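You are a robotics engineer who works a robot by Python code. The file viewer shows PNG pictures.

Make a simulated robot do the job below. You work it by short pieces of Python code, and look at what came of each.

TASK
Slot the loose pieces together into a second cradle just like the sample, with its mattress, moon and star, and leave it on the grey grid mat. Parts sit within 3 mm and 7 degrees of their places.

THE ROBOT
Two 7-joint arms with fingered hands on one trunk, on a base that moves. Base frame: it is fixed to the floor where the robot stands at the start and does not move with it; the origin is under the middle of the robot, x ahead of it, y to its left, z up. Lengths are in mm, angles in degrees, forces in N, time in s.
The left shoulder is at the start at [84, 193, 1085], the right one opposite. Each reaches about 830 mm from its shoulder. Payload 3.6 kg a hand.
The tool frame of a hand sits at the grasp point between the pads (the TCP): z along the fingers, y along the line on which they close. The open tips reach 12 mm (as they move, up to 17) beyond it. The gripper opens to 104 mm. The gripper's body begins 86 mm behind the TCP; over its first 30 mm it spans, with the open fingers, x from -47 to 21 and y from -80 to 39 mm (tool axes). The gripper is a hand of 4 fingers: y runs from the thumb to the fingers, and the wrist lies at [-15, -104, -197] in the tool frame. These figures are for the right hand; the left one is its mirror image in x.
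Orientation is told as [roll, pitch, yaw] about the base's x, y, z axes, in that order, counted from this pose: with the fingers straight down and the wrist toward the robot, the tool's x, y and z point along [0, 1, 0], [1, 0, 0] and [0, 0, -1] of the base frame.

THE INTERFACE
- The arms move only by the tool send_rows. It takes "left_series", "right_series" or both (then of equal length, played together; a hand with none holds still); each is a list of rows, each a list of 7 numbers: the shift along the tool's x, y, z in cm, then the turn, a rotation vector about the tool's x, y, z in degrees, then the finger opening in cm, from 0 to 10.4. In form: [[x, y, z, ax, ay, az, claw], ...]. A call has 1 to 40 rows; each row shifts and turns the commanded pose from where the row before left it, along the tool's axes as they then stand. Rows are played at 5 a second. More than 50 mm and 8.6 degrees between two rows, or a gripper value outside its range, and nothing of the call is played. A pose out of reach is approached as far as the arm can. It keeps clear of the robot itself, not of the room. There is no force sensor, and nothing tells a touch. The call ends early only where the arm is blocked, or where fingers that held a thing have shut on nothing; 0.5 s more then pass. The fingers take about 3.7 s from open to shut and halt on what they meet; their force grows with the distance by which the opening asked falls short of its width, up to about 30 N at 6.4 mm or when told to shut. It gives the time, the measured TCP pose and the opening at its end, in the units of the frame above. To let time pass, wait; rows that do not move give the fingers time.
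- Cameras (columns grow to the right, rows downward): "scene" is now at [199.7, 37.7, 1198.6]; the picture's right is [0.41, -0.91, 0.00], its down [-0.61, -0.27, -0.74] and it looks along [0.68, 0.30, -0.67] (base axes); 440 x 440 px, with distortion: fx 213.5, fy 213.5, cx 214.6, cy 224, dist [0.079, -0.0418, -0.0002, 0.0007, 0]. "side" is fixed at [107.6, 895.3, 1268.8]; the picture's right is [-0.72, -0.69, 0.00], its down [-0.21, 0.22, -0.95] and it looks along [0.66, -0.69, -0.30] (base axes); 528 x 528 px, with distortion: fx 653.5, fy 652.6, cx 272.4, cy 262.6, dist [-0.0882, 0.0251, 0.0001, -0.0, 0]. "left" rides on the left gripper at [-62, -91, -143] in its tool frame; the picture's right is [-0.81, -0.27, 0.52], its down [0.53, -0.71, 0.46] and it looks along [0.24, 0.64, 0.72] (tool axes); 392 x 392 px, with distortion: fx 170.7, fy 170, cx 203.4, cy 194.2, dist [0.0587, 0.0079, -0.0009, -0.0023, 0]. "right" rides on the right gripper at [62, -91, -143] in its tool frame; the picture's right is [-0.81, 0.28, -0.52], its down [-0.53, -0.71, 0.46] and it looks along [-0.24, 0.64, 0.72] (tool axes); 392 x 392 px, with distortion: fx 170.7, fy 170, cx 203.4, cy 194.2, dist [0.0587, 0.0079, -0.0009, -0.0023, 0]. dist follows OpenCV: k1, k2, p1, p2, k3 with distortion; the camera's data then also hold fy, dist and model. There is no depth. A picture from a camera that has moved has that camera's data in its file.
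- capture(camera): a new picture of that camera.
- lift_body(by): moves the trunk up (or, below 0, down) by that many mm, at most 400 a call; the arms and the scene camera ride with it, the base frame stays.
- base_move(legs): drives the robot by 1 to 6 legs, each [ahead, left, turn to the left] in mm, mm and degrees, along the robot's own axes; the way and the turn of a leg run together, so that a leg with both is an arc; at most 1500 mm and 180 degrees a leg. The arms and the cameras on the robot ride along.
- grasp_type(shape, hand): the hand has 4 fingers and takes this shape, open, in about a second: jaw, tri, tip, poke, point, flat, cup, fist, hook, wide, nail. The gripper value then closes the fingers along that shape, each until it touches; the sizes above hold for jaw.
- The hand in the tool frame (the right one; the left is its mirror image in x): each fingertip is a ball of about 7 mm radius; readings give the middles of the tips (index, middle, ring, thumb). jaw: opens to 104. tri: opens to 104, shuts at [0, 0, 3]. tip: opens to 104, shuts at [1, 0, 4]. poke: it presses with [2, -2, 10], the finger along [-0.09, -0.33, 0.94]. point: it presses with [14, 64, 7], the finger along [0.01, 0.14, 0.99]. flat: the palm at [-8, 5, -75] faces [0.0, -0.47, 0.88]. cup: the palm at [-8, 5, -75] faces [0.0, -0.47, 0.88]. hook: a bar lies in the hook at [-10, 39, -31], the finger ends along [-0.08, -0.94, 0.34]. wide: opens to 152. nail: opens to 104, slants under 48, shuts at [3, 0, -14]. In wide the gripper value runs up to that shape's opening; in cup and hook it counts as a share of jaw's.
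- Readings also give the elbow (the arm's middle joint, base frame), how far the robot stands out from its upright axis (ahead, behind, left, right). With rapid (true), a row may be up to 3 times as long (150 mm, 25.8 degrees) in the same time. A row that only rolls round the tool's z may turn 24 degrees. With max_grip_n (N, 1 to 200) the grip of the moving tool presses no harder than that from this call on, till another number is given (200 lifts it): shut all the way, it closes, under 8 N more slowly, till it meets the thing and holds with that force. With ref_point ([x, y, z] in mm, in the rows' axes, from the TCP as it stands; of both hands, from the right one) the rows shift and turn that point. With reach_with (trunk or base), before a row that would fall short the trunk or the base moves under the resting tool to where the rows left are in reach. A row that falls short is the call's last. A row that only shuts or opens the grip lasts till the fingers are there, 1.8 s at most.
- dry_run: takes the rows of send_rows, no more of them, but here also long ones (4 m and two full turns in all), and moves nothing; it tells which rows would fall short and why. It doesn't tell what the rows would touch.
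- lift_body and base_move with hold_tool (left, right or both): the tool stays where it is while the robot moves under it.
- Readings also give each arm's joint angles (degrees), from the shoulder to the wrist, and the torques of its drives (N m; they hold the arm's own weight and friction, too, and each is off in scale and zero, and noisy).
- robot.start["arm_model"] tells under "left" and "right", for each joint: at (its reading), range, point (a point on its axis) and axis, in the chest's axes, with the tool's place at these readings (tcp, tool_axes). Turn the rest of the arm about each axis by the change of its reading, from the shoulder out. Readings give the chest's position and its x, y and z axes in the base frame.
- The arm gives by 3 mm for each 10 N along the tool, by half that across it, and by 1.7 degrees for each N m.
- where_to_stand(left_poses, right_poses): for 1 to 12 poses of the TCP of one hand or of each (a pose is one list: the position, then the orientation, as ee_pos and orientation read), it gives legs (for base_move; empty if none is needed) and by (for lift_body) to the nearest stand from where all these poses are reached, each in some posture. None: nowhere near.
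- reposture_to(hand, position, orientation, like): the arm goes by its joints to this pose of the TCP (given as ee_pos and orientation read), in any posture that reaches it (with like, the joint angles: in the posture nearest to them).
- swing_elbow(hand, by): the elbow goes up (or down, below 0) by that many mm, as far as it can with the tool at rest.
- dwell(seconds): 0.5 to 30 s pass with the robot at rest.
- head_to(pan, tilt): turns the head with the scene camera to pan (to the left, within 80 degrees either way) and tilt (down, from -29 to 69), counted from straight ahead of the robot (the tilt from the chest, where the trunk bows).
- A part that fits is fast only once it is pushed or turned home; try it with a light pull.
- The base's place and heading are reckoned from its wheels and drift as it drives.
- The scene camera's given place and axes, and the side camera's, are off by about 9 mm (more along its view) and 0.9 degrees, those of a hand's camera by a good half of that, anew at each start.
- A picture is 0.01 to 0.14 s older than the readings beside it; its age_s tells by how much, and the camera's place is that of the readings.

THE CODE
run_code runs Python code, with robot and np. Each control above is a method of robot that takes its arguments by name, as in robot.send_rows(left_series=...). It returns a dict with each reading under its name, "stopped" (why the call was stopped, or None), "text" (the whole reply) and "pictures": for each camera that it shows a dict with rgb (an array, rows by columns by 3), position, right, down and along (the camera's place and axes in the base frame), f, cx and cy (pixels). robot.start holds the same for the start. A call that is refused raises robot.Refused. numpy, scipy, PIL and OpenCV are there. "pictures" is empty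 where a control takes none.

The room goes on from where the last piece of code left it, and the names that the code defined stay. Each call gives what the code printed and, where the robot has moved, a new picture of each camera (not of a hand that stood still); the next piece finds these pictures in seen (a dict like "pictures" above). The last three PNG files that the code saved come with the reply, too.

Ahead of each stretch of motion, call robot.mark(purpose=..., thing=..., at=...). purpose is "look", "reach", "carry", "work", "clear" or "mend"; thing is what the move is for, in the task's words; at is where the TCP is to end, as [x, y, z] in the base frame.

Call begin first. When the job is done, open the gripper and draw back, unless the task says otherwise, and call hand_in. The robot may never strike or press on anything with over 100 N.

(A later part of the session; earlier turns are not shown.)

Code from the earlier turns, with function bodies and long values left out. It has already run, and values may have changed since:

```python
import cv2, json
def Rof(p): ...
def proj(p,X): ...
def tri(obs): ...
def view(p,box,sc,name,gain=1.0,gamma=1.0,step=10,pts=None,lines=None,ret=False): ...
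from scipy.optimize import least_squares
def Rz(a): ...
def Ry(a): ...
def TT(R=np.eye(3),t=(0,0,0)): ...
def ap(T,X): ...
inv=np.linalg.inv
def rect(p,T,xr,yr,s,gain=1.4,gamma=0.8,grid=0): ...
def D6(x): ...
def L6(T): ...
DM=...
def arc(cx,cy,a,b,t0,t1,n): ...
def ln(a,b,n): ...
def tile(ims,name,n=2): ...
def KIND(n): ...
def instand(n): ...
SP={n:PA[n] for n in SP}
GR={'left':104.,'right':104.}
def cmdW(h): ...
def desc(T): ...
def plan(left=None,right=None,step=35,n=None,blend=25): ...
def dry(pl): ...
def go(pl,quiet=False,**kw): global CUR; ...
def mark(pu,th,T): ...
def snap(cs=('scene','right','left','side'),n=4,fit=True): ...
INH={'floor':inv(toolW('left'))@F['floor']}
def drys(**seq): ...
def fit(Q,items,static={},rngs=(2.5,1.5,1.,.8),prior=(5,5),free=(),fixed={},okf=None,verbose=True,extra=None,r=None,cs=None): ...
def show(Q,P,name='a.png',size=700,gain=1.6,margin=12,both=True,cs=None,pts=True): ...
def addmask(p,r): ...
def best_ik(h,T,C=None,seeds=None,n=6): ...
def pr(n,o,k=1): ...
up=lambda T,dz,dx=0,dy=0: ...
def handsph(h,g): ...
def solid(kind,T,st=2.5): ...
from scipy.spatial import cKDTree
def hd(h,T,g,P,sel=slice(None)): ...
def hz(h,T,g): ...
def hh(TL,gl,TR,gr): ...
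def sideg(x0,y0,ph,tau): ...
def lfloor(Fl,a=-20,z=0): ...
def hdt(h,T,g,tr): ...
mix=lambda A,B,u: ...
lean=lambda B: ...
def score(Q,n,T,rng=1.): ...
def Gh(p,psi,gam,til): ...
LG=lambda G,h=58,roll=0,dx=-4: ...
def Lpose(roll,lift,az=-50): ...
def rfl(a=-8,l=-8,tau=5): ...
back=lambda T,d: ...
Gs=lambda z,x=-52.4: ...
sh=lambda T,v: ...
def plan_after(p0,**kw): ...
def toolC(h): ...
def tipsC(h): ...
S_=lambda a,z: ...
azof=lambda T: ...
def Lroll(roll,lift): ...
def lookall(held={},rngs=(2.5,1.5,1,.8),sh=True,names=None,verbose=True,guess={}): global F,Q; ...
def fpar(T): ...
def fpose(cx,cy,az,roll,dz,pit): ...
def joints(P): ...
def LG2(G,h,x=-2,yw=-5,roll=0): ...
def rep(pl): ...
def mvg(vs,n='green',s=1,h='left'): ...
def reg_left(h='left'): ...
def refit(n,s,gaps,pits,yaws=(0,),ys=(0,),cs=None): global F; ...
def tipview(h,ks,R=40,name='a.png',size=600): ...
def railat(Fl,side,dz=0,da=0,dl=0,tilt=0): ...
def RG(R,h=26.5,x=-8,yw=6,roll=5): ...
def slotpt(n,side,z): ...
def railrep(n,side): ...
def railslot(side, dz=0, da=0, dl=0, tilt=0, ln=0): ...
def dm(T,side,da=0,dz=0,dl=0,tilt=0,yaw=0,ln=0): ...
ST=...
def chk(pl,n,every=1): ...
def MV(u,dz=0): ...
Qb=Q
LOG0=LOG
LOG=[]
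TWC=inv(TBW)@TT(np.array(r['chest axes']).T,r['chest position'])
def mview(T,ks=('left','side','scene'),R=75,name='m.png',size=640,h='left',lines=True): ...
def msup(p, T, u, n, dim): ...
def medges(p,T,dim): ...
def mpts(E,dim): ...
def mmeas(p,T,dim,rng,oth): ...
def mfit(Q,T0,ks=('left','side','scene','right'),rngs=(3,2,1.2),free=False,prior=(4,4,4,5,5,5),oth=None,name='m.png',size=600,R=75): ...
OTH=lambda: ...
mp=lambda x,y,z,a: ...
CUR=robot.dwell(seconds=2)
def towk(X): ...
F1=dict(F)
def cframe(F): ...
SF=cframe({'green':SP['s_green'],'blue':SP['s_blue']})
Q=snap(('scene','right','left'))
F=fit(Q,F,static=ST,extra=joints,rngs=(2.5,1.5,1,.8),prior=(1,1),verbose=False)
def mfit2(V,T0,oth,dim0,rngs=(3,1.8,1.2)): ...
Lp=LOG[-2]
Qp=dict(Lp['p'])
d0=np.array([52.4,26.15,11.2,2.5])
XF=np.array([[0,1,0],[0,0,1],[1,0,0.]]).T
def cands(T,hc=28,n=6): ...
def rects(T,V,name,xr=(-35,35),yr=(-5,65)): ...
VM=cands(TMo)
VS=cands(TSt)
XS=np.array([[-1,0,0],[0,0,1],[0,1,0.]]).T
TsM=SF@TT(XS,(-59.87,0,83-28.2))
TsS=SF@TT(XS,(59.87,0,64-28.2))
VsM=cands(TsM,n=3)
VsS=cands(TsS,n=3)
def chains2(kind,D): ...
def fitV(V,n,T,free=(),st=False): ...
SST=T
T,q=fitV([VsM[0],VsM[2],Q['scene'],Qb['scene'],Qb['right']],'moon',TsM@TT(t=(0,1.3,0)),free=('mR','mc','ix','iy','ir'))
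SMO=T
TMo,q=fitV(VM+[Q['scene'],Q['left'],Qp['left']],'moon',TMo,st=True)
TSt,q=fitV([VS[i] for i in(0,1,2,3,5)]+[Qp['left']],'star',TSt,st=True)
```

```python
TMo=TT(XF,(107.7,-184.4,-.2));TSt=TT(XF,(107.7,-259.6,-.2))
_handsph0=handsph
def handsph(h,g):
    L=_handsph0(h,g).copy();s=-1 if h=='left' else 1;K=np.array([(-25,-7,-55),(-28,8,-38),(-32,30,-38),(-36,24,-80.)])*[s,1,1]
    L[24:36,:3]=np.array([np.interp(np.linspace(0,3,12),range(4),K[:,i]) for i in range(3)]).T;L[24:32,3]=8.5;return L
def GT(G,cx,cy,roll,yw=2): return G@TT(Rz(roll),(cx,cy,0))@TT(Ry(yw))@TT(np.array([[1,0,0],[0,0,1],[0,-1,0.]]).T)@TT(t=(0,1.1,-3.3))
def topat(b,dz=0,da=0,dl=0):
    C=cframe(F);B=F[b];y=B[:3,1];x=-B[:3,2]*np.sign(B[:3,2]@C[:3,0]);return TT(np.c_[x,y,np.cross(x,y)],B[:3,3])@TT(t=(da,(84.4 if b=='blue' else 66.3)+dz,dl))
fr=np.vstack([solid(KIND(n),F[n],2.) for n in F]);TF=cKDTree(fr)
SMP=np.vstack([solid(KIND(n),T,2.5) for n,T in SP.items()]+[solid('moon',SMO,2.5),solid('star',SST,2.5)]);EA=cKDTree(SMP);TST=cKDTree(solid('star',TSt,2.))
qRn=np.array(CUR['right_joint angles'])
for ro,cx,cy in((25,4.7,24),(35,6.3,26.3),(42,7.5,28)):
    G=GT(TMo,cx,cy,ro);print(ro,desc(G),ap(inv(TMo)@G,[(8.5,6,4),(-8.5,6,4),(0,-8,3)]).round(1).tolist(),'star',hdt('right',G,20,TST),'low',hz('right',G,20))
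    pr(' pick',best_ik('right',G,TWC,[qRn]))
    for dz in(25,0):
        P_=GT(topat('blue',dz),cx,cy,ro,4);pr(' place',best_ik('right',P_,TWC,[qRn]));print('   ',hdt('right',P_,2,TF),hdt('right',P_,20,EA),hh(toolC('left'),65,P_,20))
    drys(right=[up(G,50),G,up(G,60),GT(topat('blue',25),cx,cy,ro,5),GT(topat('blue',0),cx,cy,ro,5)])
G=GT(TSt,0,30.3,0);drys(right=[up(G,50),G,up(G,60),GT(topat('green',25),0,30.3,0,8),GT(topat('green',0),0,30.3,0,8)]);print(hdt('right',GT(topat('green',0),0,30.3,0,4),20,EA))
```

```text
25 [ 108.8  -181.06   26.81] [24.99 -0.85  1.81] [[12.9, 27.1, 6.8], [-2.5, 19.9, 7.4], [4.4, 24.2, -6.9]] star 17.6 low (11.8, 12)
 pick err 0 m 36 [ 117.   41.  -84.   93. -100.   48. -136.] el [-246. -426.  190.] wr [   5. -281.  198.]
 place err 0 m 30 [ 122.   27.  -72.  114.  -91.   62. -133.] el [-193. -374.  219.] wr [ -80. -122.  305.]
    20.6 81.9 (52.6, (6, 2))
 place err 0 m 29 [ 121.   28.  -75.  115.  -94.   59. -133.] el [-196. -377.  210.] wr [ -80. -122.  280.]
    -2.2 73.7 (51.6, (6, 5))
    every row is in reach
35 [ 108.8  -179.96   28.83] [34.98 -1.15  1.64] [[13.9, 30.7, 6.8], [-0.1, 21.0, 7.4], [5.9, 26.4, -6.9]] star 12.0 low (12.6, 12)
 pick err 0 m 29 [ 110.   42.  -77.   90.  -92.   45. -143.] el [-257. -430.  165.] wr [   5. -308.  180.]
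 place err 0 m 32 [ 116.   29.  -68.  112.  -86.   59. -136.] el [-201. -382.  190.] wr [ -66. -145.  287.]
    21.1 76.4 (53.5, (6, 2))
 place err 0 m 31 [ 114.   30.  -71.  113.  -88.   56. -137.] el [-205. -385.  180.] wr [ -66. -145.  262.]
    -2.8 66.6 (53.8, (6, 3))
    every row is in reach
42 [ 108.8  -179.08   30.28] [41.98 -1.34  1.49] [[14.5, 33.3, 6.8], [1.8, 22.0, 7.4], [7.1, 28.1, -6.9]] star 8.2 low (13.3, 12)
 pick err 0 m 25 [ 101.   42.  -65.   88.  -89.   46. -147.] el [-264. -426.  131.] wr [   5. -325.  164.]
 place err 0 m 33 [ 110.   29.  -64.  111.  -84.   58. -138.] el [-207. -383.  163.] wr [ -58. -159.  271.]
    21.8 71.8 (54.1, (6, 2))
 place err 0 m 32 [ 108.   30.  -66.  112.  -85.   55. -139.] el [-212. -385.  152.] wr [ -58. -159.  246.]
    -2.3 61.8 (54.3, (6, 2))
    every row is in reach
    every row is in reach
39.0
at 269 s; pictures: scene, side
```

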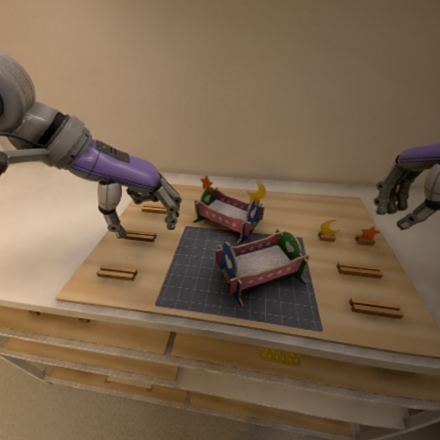

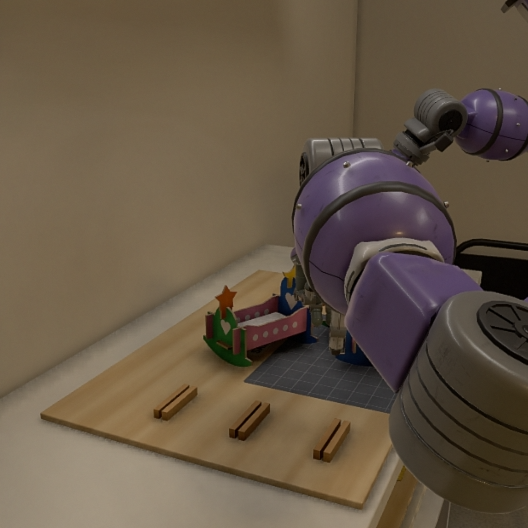

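```python
MG=(6.1,26.1,33);G=GT(TMo,*MG)
mark('reach','moon',G)
r=robot.grasp_type(shape='tri',hand='right');CUR=r;GR['right']=104.
pl=plan(right=[(up(G,62,-6,-8),50),(up(G,26,0,-3),26,1.6)],step=22,blend=25);pl['right']+=[pl['right'][-1]];d=dry(pl)
TMM=cKDTree(solid('moon',TMo,2.))
cl=[(hdt('right',T,g,TMM),hdt('right',T,g,TST),hdt('right',T,100,TF)) for T,g in pl['right']];print(cl)
if 'every row' in d['text'] and min(min(c) for c in cl)>6:
    go(pl);Q=snap();PM=fit(Q,{'moon':TMo},static={**SP,**F},okf=instand,prior=(2,.5),cs=('scene','right','left'));print(ap(inv(PM['moon']),tipsC('right')).round(1));tipview('right',['right','scene','left'],R=65,size=600);show(Q,PM,'b.png',size=500,cs=('scene','right','left'))
```

```text
16 rows: every row is in reach
right fingertips at the last pose, as now bent (base frame): [[827.0, 97.0, 925.0], [834.0, 84.0, 915.0], [788.0, 19.0, 952.0], [722.0, 48.0, 920.0]]
[(65.2, 76.5, 135.7), (62.8, 74.8, 132.4), (59.1, 72.4, 125.4), (55.1, 70.1, 117.9), (51.4, 68.4, 110.8), (48.0, 67.2, 104.2), (43.6, 66.5, 98.1), (39.6, 65.1, 92.8), (36.1, 64.3, 88.2), (32.8, 59.2, 84.5), (27.0, 52.2, 81.4), (19.2, 43.5, 79.3), (14.6, 36.8, 78.7), (12.0, 33.5, 78.7), (10.9, 32.4, 78.7), (10.9, 32.4, 78.7)]
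t 273.4 stopped None chest [230.6, 77.7, 1095.7] {"right joints allow a turn about the tool's z of": [120.0, -10.0]} None
  right [ 108.59 -182.73   54.51] [32.9  -0.9   1.46] err [ 0.19 -0.2   0.33  0.04 -0.09  0.29] grip 24.2 
    q [117.3, 42.7, -82.1, 90.8, -89.3, 45.4, -140.6] tq [18.04, 1.92, 8.9, 0.51, -0.01, -0.86, 0.1] 
    tips [[8.4, 19.2, 3.2], [-9.2, 20.3, 4.7], [-25.2, -7.4, -55.0], [0.2, -20.6, 3.0]]
scene 77 med 0.084 corr [-0.62  0.07 -1.15  0.1   0.02 -0.08]
right 15 med 0.016 corr [ 0.33 -1.21 -0.21  0.06 -0.02  0.03]
left 68 med 0.088 corr [-0.03 -0.95  0.93  0.02  0.08 -0.09]
moon [ 107.66 -184.57    0.17] chg [-0.17  0.37 -0.04 -0.2  -0.08  0.02] sd [0.31 0.35 0.33 0.41 0.47 0.5 ] {'scene': (4, 0.5), 'right': (9, 0.3), 'left': (6, 0.3)}
[[ 11.3  57.4  21. ]
 [ -2.6  46.6  22.6]
 [-49.3  87.6  -4.3]
 [  3.2  52.6 -18.5]]
at 273 s; pictures: scene, right, side, a.png, b.png
```

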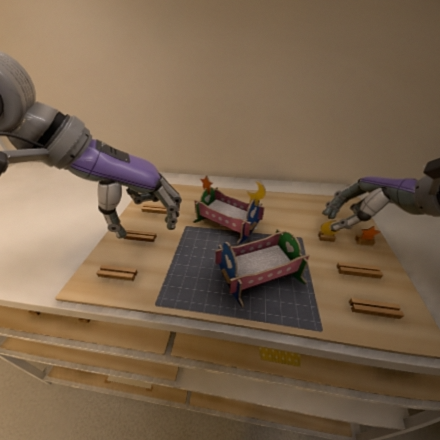

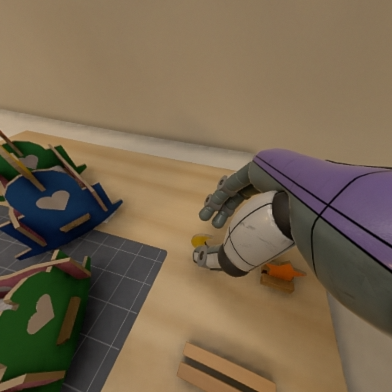

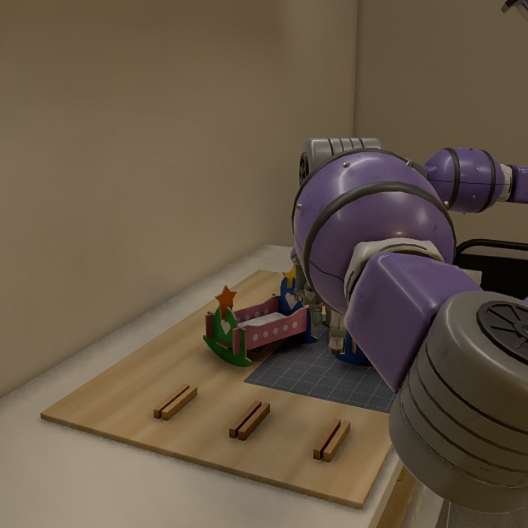

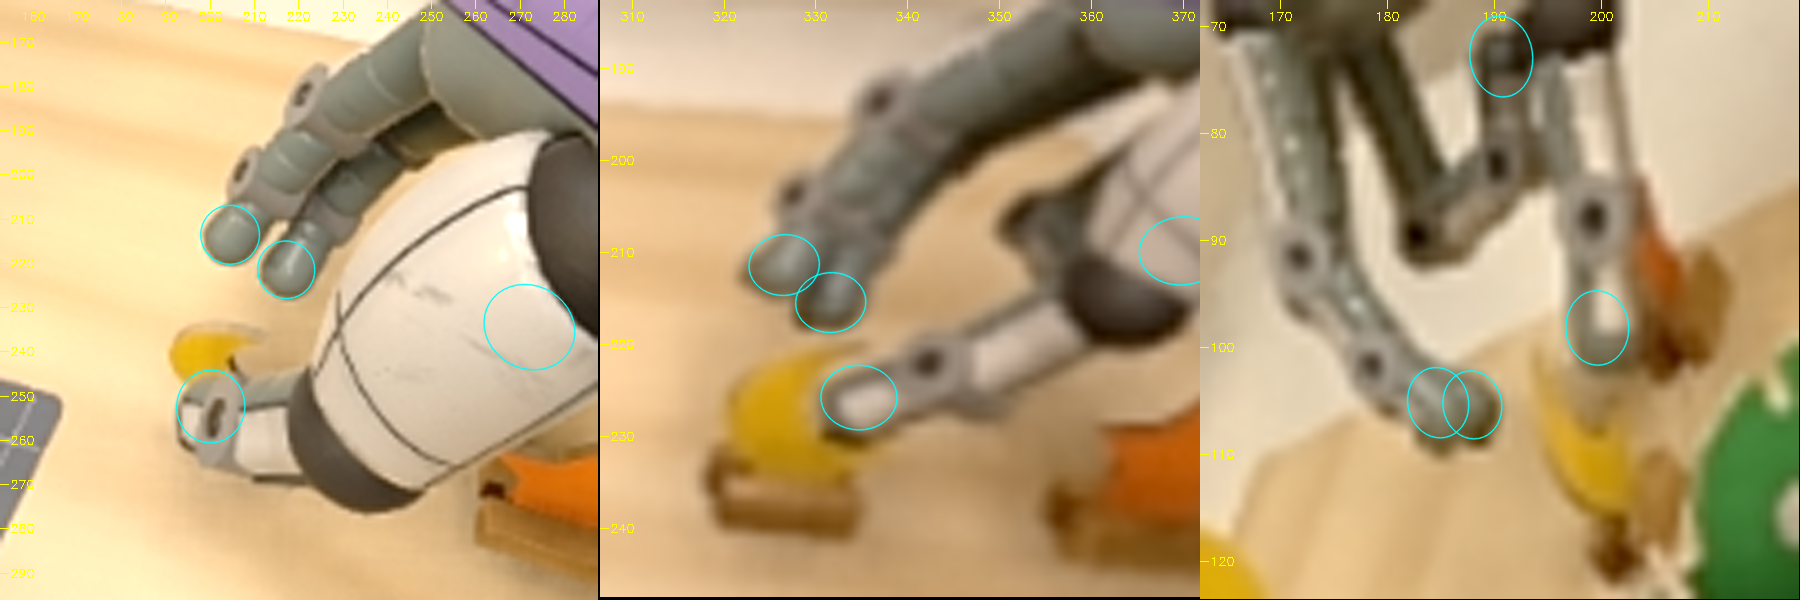

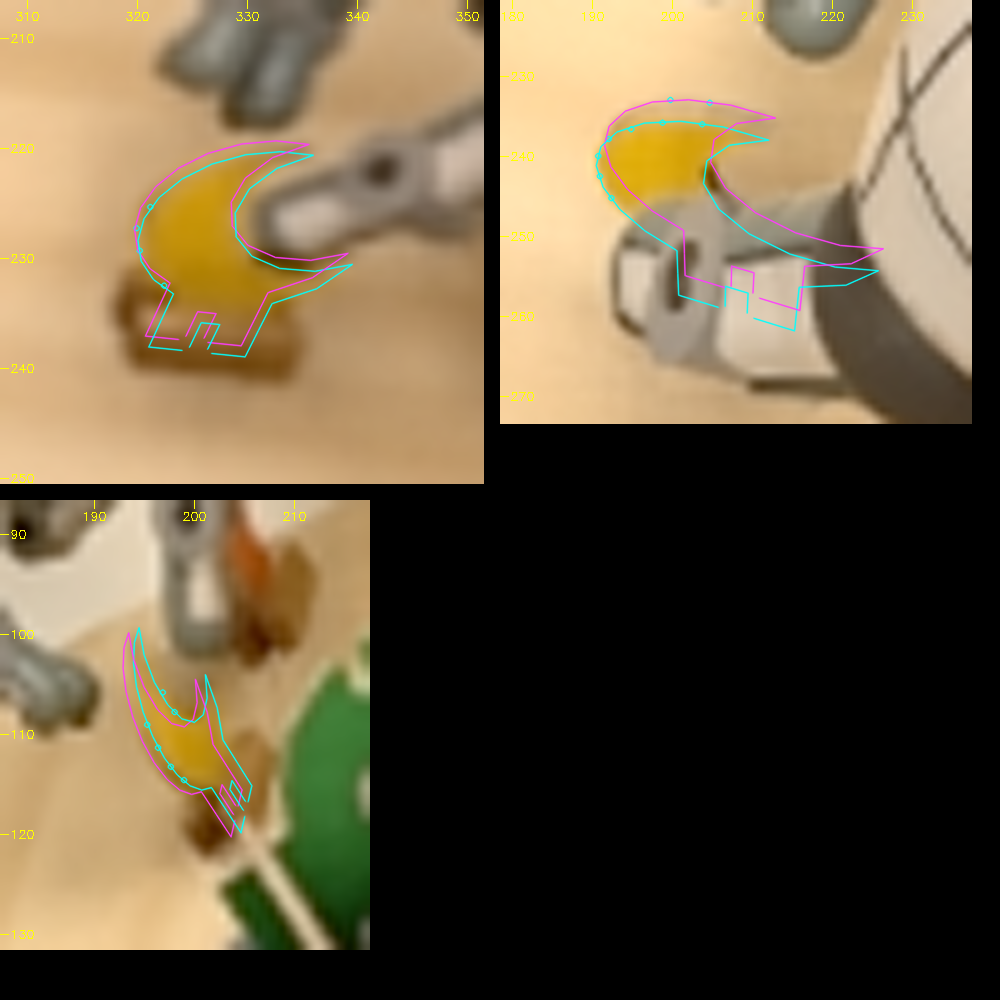

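```python
print(ap(inv(toolC('right')),[tri([(Q['scene'],(352,207)),(Q['left'],(183,89.5))])[0]]))
TMo=PM['moon'];Tg=sh(cmdW('right'),TMo[:3,:3]@[2.9,-25.9,-.6])
pl=plan(right=[(Tg,14)],step=11);pl['right']+=[(Tg,14)];d=dry(pl)
if 'every row' in d['text']:
    go(pl);Q=snap();PM=fit(Q,{'moon':TMo},static={**SP,**F},okf=instand,prior=(.3,.3),cs=('scene','right','left'));print(ap(inv(PM['moon']),tipsC('right')).round(1));tipview('right',['right','scene','left'],R=50,size=600)
```

```text
[[-24.25  25.5  -32.44]]
5 rows: every row is in reach
right fingertips at the last pose, as now bent (base frame): [[791.0, 87.0, 899.0], [797.0, 73.0, 889.0], [787.0, 20.0, 929.0], [756.0, 65.0, 894.0]]
t 274.9 stopped None chest [230.6, 77.7, 1095.8] {"right joints allow a turn about the tool's z of": [120.0, -10.0]} None
  right [ 107.59 -180.15   29.01] [32.9  -0.9   1.46] err [ 0.15 -0.7  -0.19  0.04 -0.09  0.29] grip 14.9 
    q [115.7, 42.5, -84.4, 90.9, -90.6, 42.0, -140.4] tq [17.63, 1.86, 8.61, 0.32, 0.05, -0.88, 0.12] 
    tips [[9.4, 14.1, 4.0], [-8.6, 14.3, 3.4], [-24.8, -7.0, -55.8], [0.2, -12.7, 2.9]]
scene 78 med 0.085 corr [-0.63  0.09 -1.24  0.1   0.02 -0.08]
right 15 med 0.014 corr [ 0.37 -0.92  1.08  0.03  0.03 -0.03]
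left 68 med 0.091 corr [ 0.02 -0.98  0.9   0.02  0.07 -0.08]
moon [ 107.68 -184.67    0.11] chg [-0.1  -0.05  0.02  0.04 -0.02  0.07] sd [0.18 0.24 0.2  0.23 0.27 0.27] {'scene': (7, 0.3), 'right': (14, 0.4)}
[[ 15.1  30.6  15.4]
 [ -0.3  21.4  16.2]
 [-46.6  62.1  -4.4]
 [  6.   26.2 -11.1]]
at 275 s; pictures: scene, right, side, a.png
```

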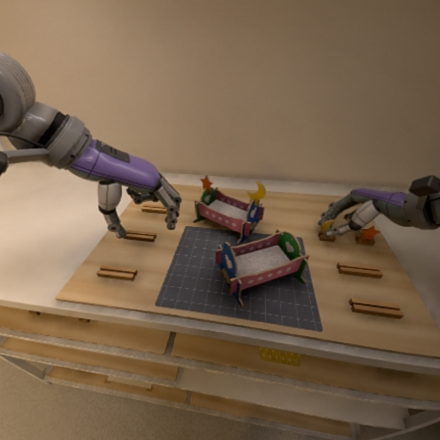

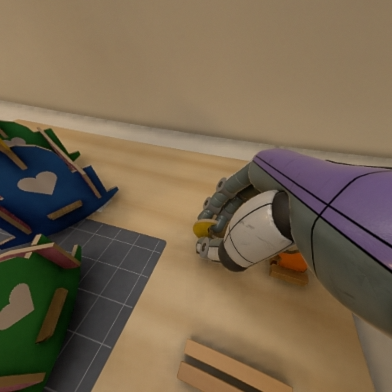

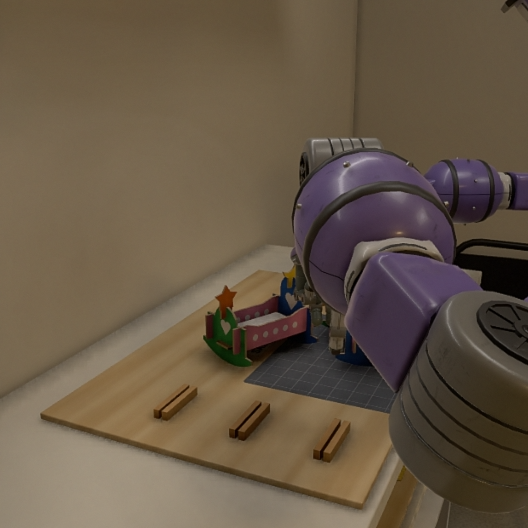

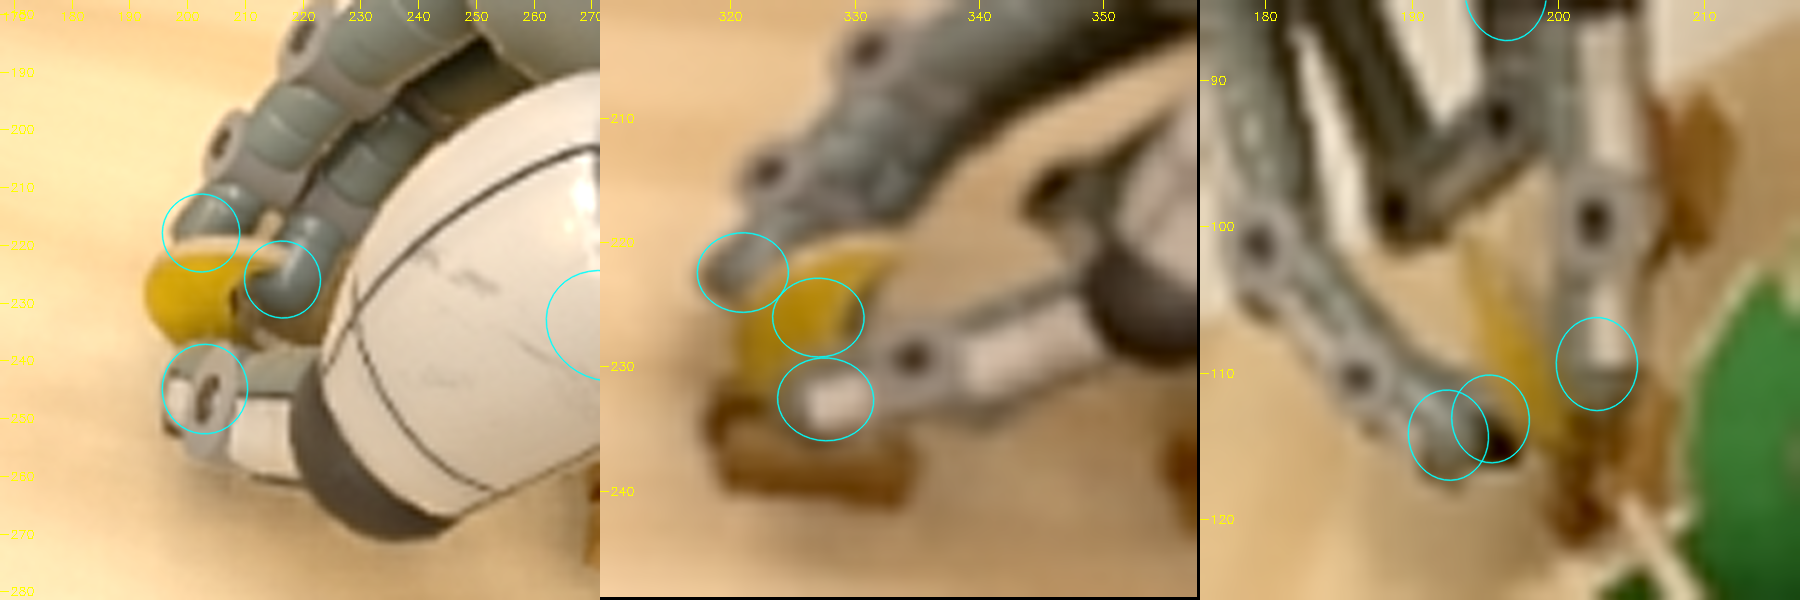

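```python
C0=cmdW('right');go({'right':[(C0,1.)]*3},max_grip_n=8);Q=snap();PM=fit(Q,{'moon':TMo},static={**SP,**F},okf=instand,prior=(1,3),cs=('scene','right','left'));print(ap(inv(PM['moon']),tipsC('right')).round(1));tipview('right',['right','scene','left'],R=50,size=600);show(Q,PM,'b.png',size=500,cs=('scene','right','left'))
```

```text
t 276.4 stopped None chest [230.6, 77.8, 1095.8] {"right joints allow a turn about the tool's z of": [120.0, -10.0]} None
  right [ 107.84 -180.35   29.41] [32.9  -1.    1.46] err [ 0.2  -0.45 -0.63 -0.04 -0.09  0.23] grip 2.6 
    q [115.8, 42.6, -84.4, 91.0, -90.7, 42.0, -140.4] tq [17.35, 0.81, 8.24, 0.73, 0.16, -0.66, 0.05] 
    tips [[8.8, 5.9, 3.1], [-8.8, 9.3, 4.1], [-25.2, -7.9, -60.9], [-0.4, -7.8, 3.1]]
scene 77 med 0.074 corr [-0.55  0.03 -1.26  0.09  0.02 -0.07]
right 15 med 0.016 corr [ 0.41 -1.04  1.07  0.03  0.04 -0.07]
left 69 med 0.094 corr [ 0.21 -1.02  0.94  0.02  0.04 -0.07]
moon [ 107.52 -183.93    0.15] chg [ 0.64 -0.02 -0.14 -0.38 -5.53  2.05] sd [0.72 0.77 0.88 0.93 1.72 1.01] {'scene': (6, 1.9), 'right': (8, 0.5), 'left': (3, 1.0)}
[[ 14.6  30.7   6.7]
 [  0.6  20.9  11.9]
 [-48.6  68.2   0.5]
 [  5.1  25.9  -5.9]]
at 276 s; pictures: scene, right, side, a.png, b.png
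```

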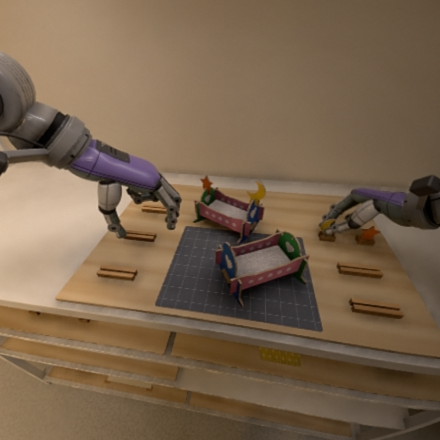

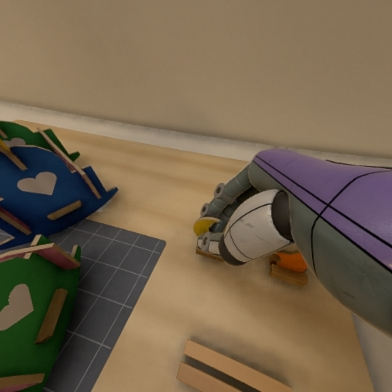

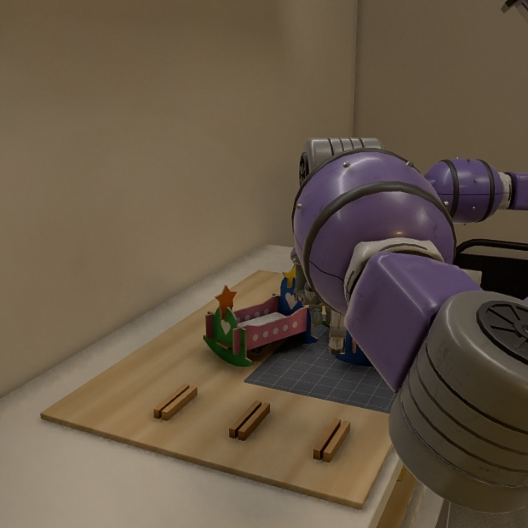

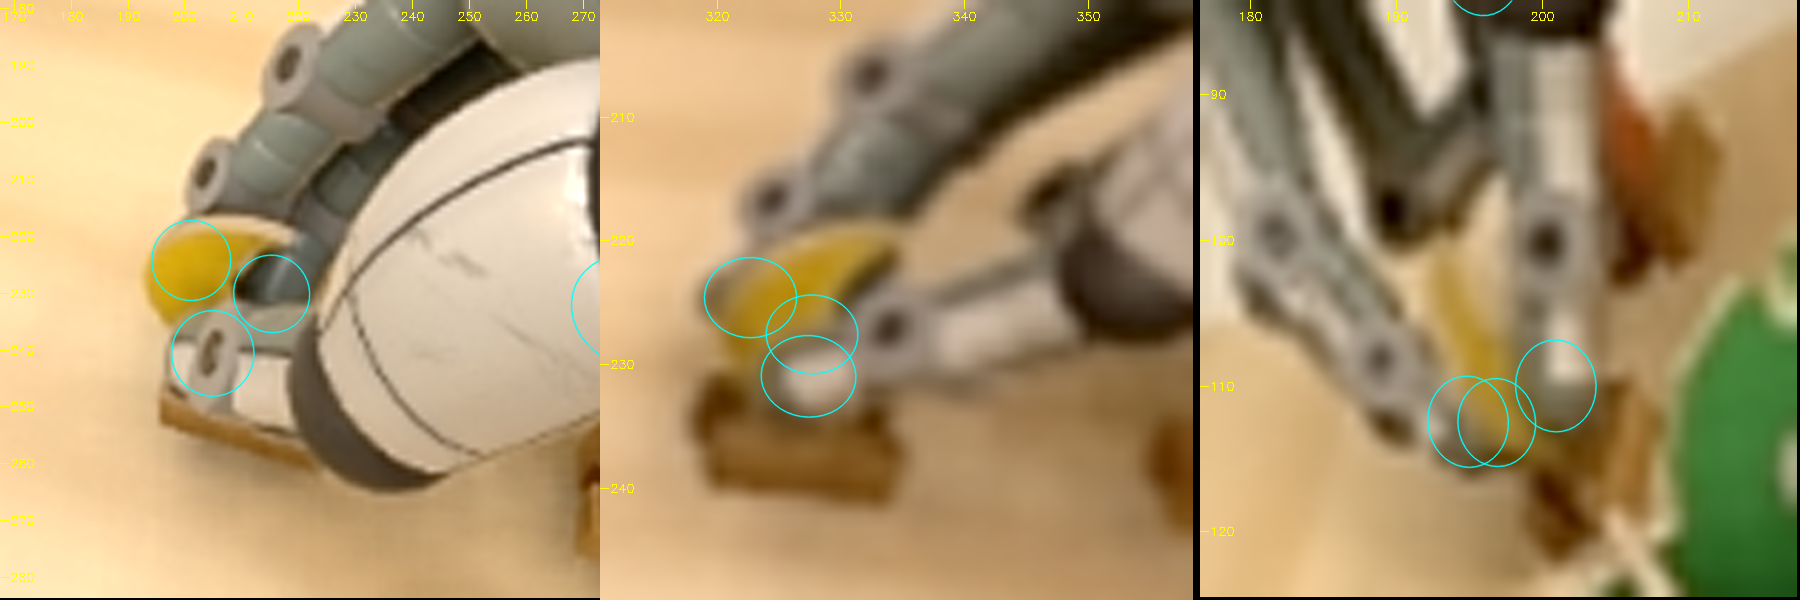

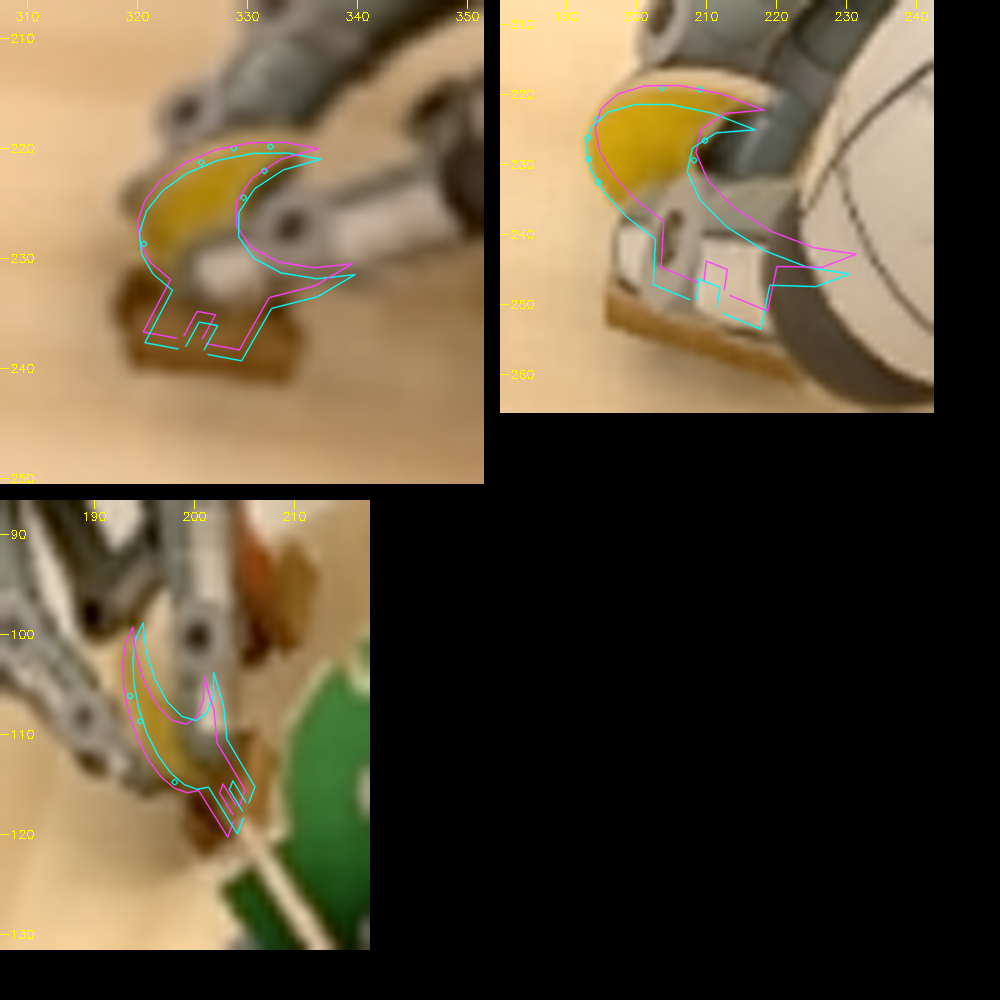

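```python
def gsearch(n,T,piv,rx,ry,rz=(0,),dz=(0,),cs=('scene','right','left'),rng=1.2):
    q={k:Q[k] for k in cs}
    for p in q.values():
        if 'Z' not in p: addmask(p,CUR)
    Pv=TT(t=(*piv,0));c=sorted([(round(score(q,n,T@Pv@D6(np.array([0,0,z,a,b,c_],float))@inv(Pv),rng),1),z,a,b,c_) for a in rx for b in ry for c_ in rz for z in dz],reverse=True);print(c[:5])
    return T@Pv@D6(np.array([0,0,*c[0][1:]],float))@inv(Pv)
Tm=gsearch('moon',TMo,MG[:2],range(-3,16,3),range(-12,19,4),(-3,0,3),(0,1.5,3))
PM=fit(Q,{'moon':Tm},static={**SP,**F},okf=instand,prior=(2,3),cs=('scene','right','left'),rngs=(1.5,1,.8));print(L6(inv(TMo)@PM['moon']).round(1));print(ap(inv(PM['moon']),tipsC('right')).round(1));show(Q,PM,'b.png',size=600,cs=('scene','right','left'))
tile([view(LOG[i]['p'][k],box,12,'',1.6,.8,ret=True) for i in(-3,-2,-1) for k,box in(('scene',(305,210,350,250)),('left',(180,92,225,132)))],'c.png',2)
```

```text
[(np.float64(17.9), 1.5, 3, 0, 0), (np.float64(17.8), 1.5, 3, 0, 3), (np.float64(16.6), 3, 0, 4, 3), (np.float64(16.3), 1.5, 3, 4, 0), (np.float64(16.0), 1.5, 3, -4, 0)]
moon [ 107.02 -184.46    1.03] chg [ 0.11  0.78 -0.81  0.33 -0.13  1.12] sd [0.97 0.56 0.75 0.82 0.89 1.59] {'scene': (6, 0.3), 'right': (10, 0.3)}
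[ 0.1  0.9 -0.6  3.3 -0.2  1.1]
[[ 14.   30.5   6.5]
 [ -0.3  20.6  11. ]
 [-49.   66.   -7.9]
 [  5.7  24.7  -6.6]]
at 276 s; pictures: b.png, c.png
```

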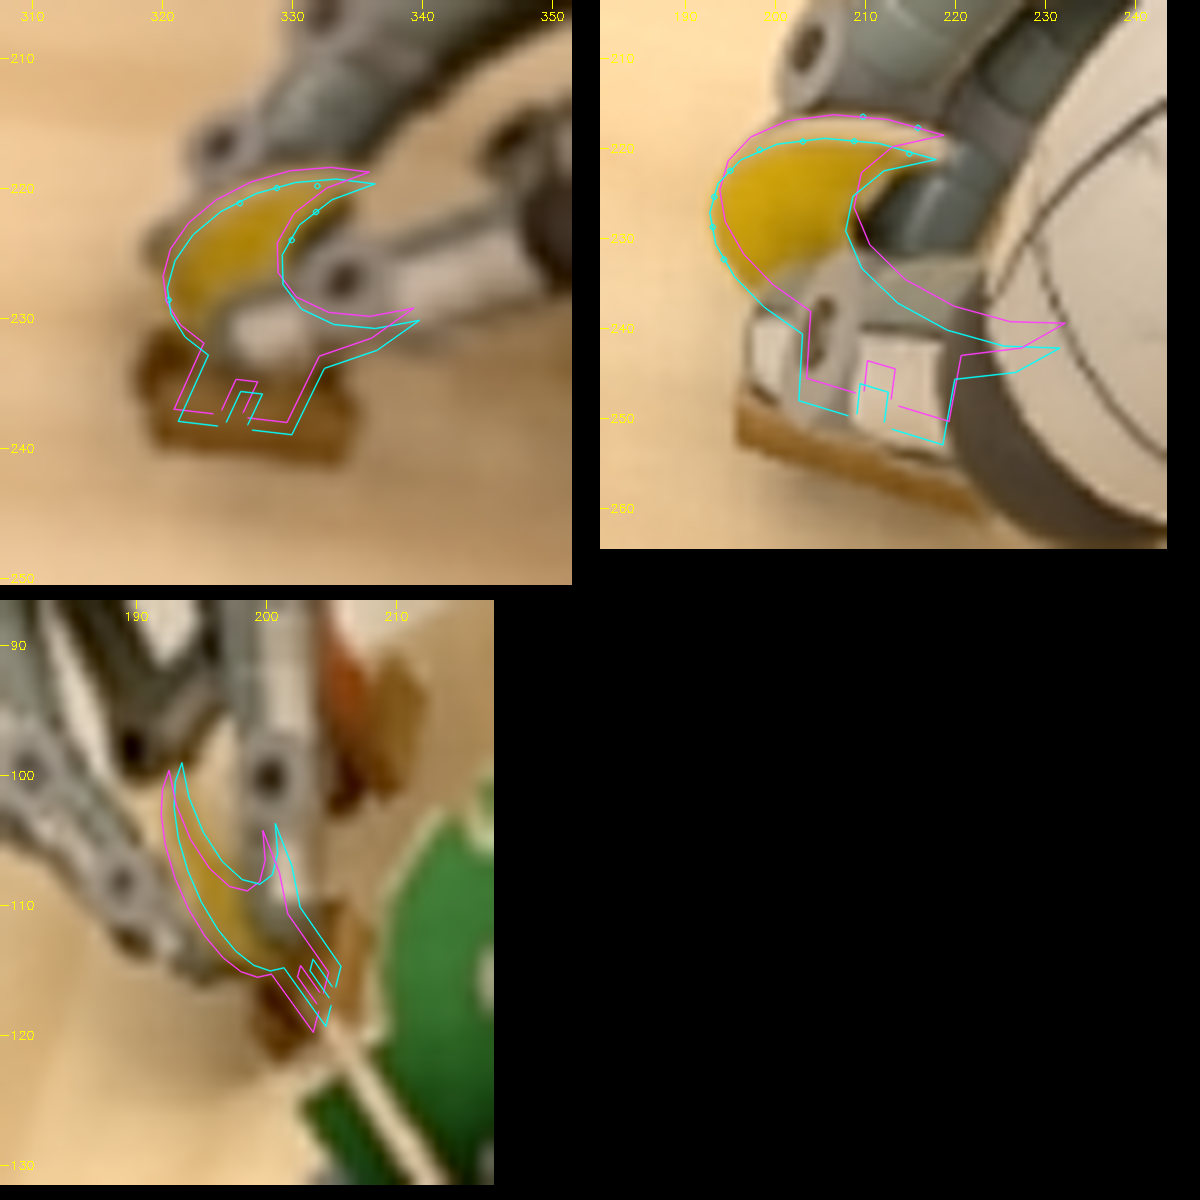

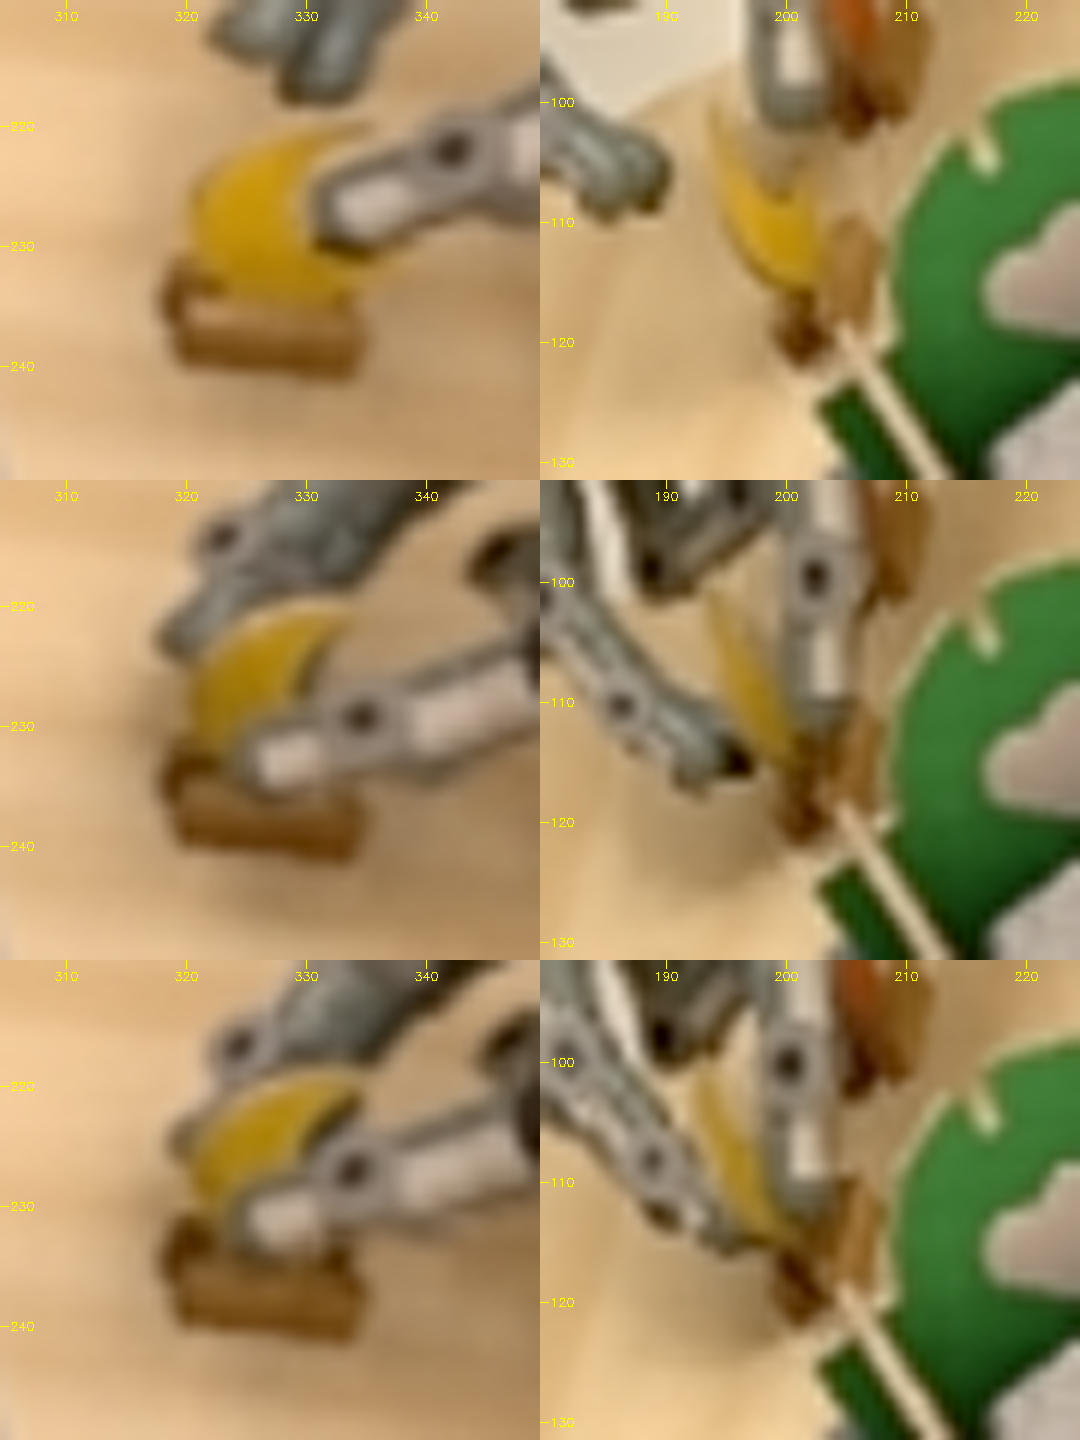

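```python
INH['moon']=inv(toolC('right'))@PM['moon'];mark('carry','moon',GT(topat('blue'),*MG))
C0=cmdW('right');Tg=up(C0,4,-.8)
go({'right':[(mix(C0,Tg,.5),1.),(Tg,1.),(Tg,1.)]});Q=snap();PM=fit(Q,{'moon':toolC('right')@INH['moon']},static={**SP,**F},okf=instand,prior=(1.5,3),cs=('scene','right','left'));print(L6(inv(TMo)@PM['moon']).round(1));print(ap(inv(PM['moon']),tipsC('right')).round(1));tipview('right',['right','scene','left'],R=50,size=600);show(Q,PM,'b.png',size=500,cs=('scene','right','left'))
```

```text
t 277.5 stopped None chest [230.6, 77.7, 1095.8] {"right joints allow a turn about the tool's z of": [130.0, -10.0]} None
  right [ 106.84 -179.88   32.41] [32.9  -0.9   1.46] err [ 0.05 -0.66  0.46  0.04 -0.09  0.29] grip 2.7 
    q [116.0, 42.7, -84.2, 91.2, -90.5, 42.4, -140.2] tq [18.08, 1.24, 9.1, 0.09, 0.11, -0.79, 0.04] 
    tips [[8.5, 6.9, 2.7], [-9.0, 5.5, 3.3], [-24.7, -5.4, -66.0], [-0.3, -8.2, 2.3]]
scene 77 med 0.078 corr [-0.6   0.04 -1.24  0.1   0.02 -0.08]
right 15 med 0.013 corr [ 0.09 -0.47  0.39  0.04 -0.03 -0.07]
left 68 med 0.097 corr [-0.07 -0.86  0.98  0.02  0.07 -0.09]
moon [ 106.67 -183.91    3.78] chg [-0.05 -0.58  1.76 -0.04 -0.29  0.77] sd [1.12 0.76 1.47 1.58 2.03 1.91] {'scene': (4, 0.6), 'right': (7, 0.8)}
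[ 0.7  3.6 -1.   3.3 -0.4  1.9]
[[ 14.1  31.1   5.6]
 [ -0.6  21.5   5.5]
 [-50.2  71.9  -7.2]
 [  5.8  25.8  -8.8]]
at 277 s; pictures: scene, right, side, a.png, b.png
```

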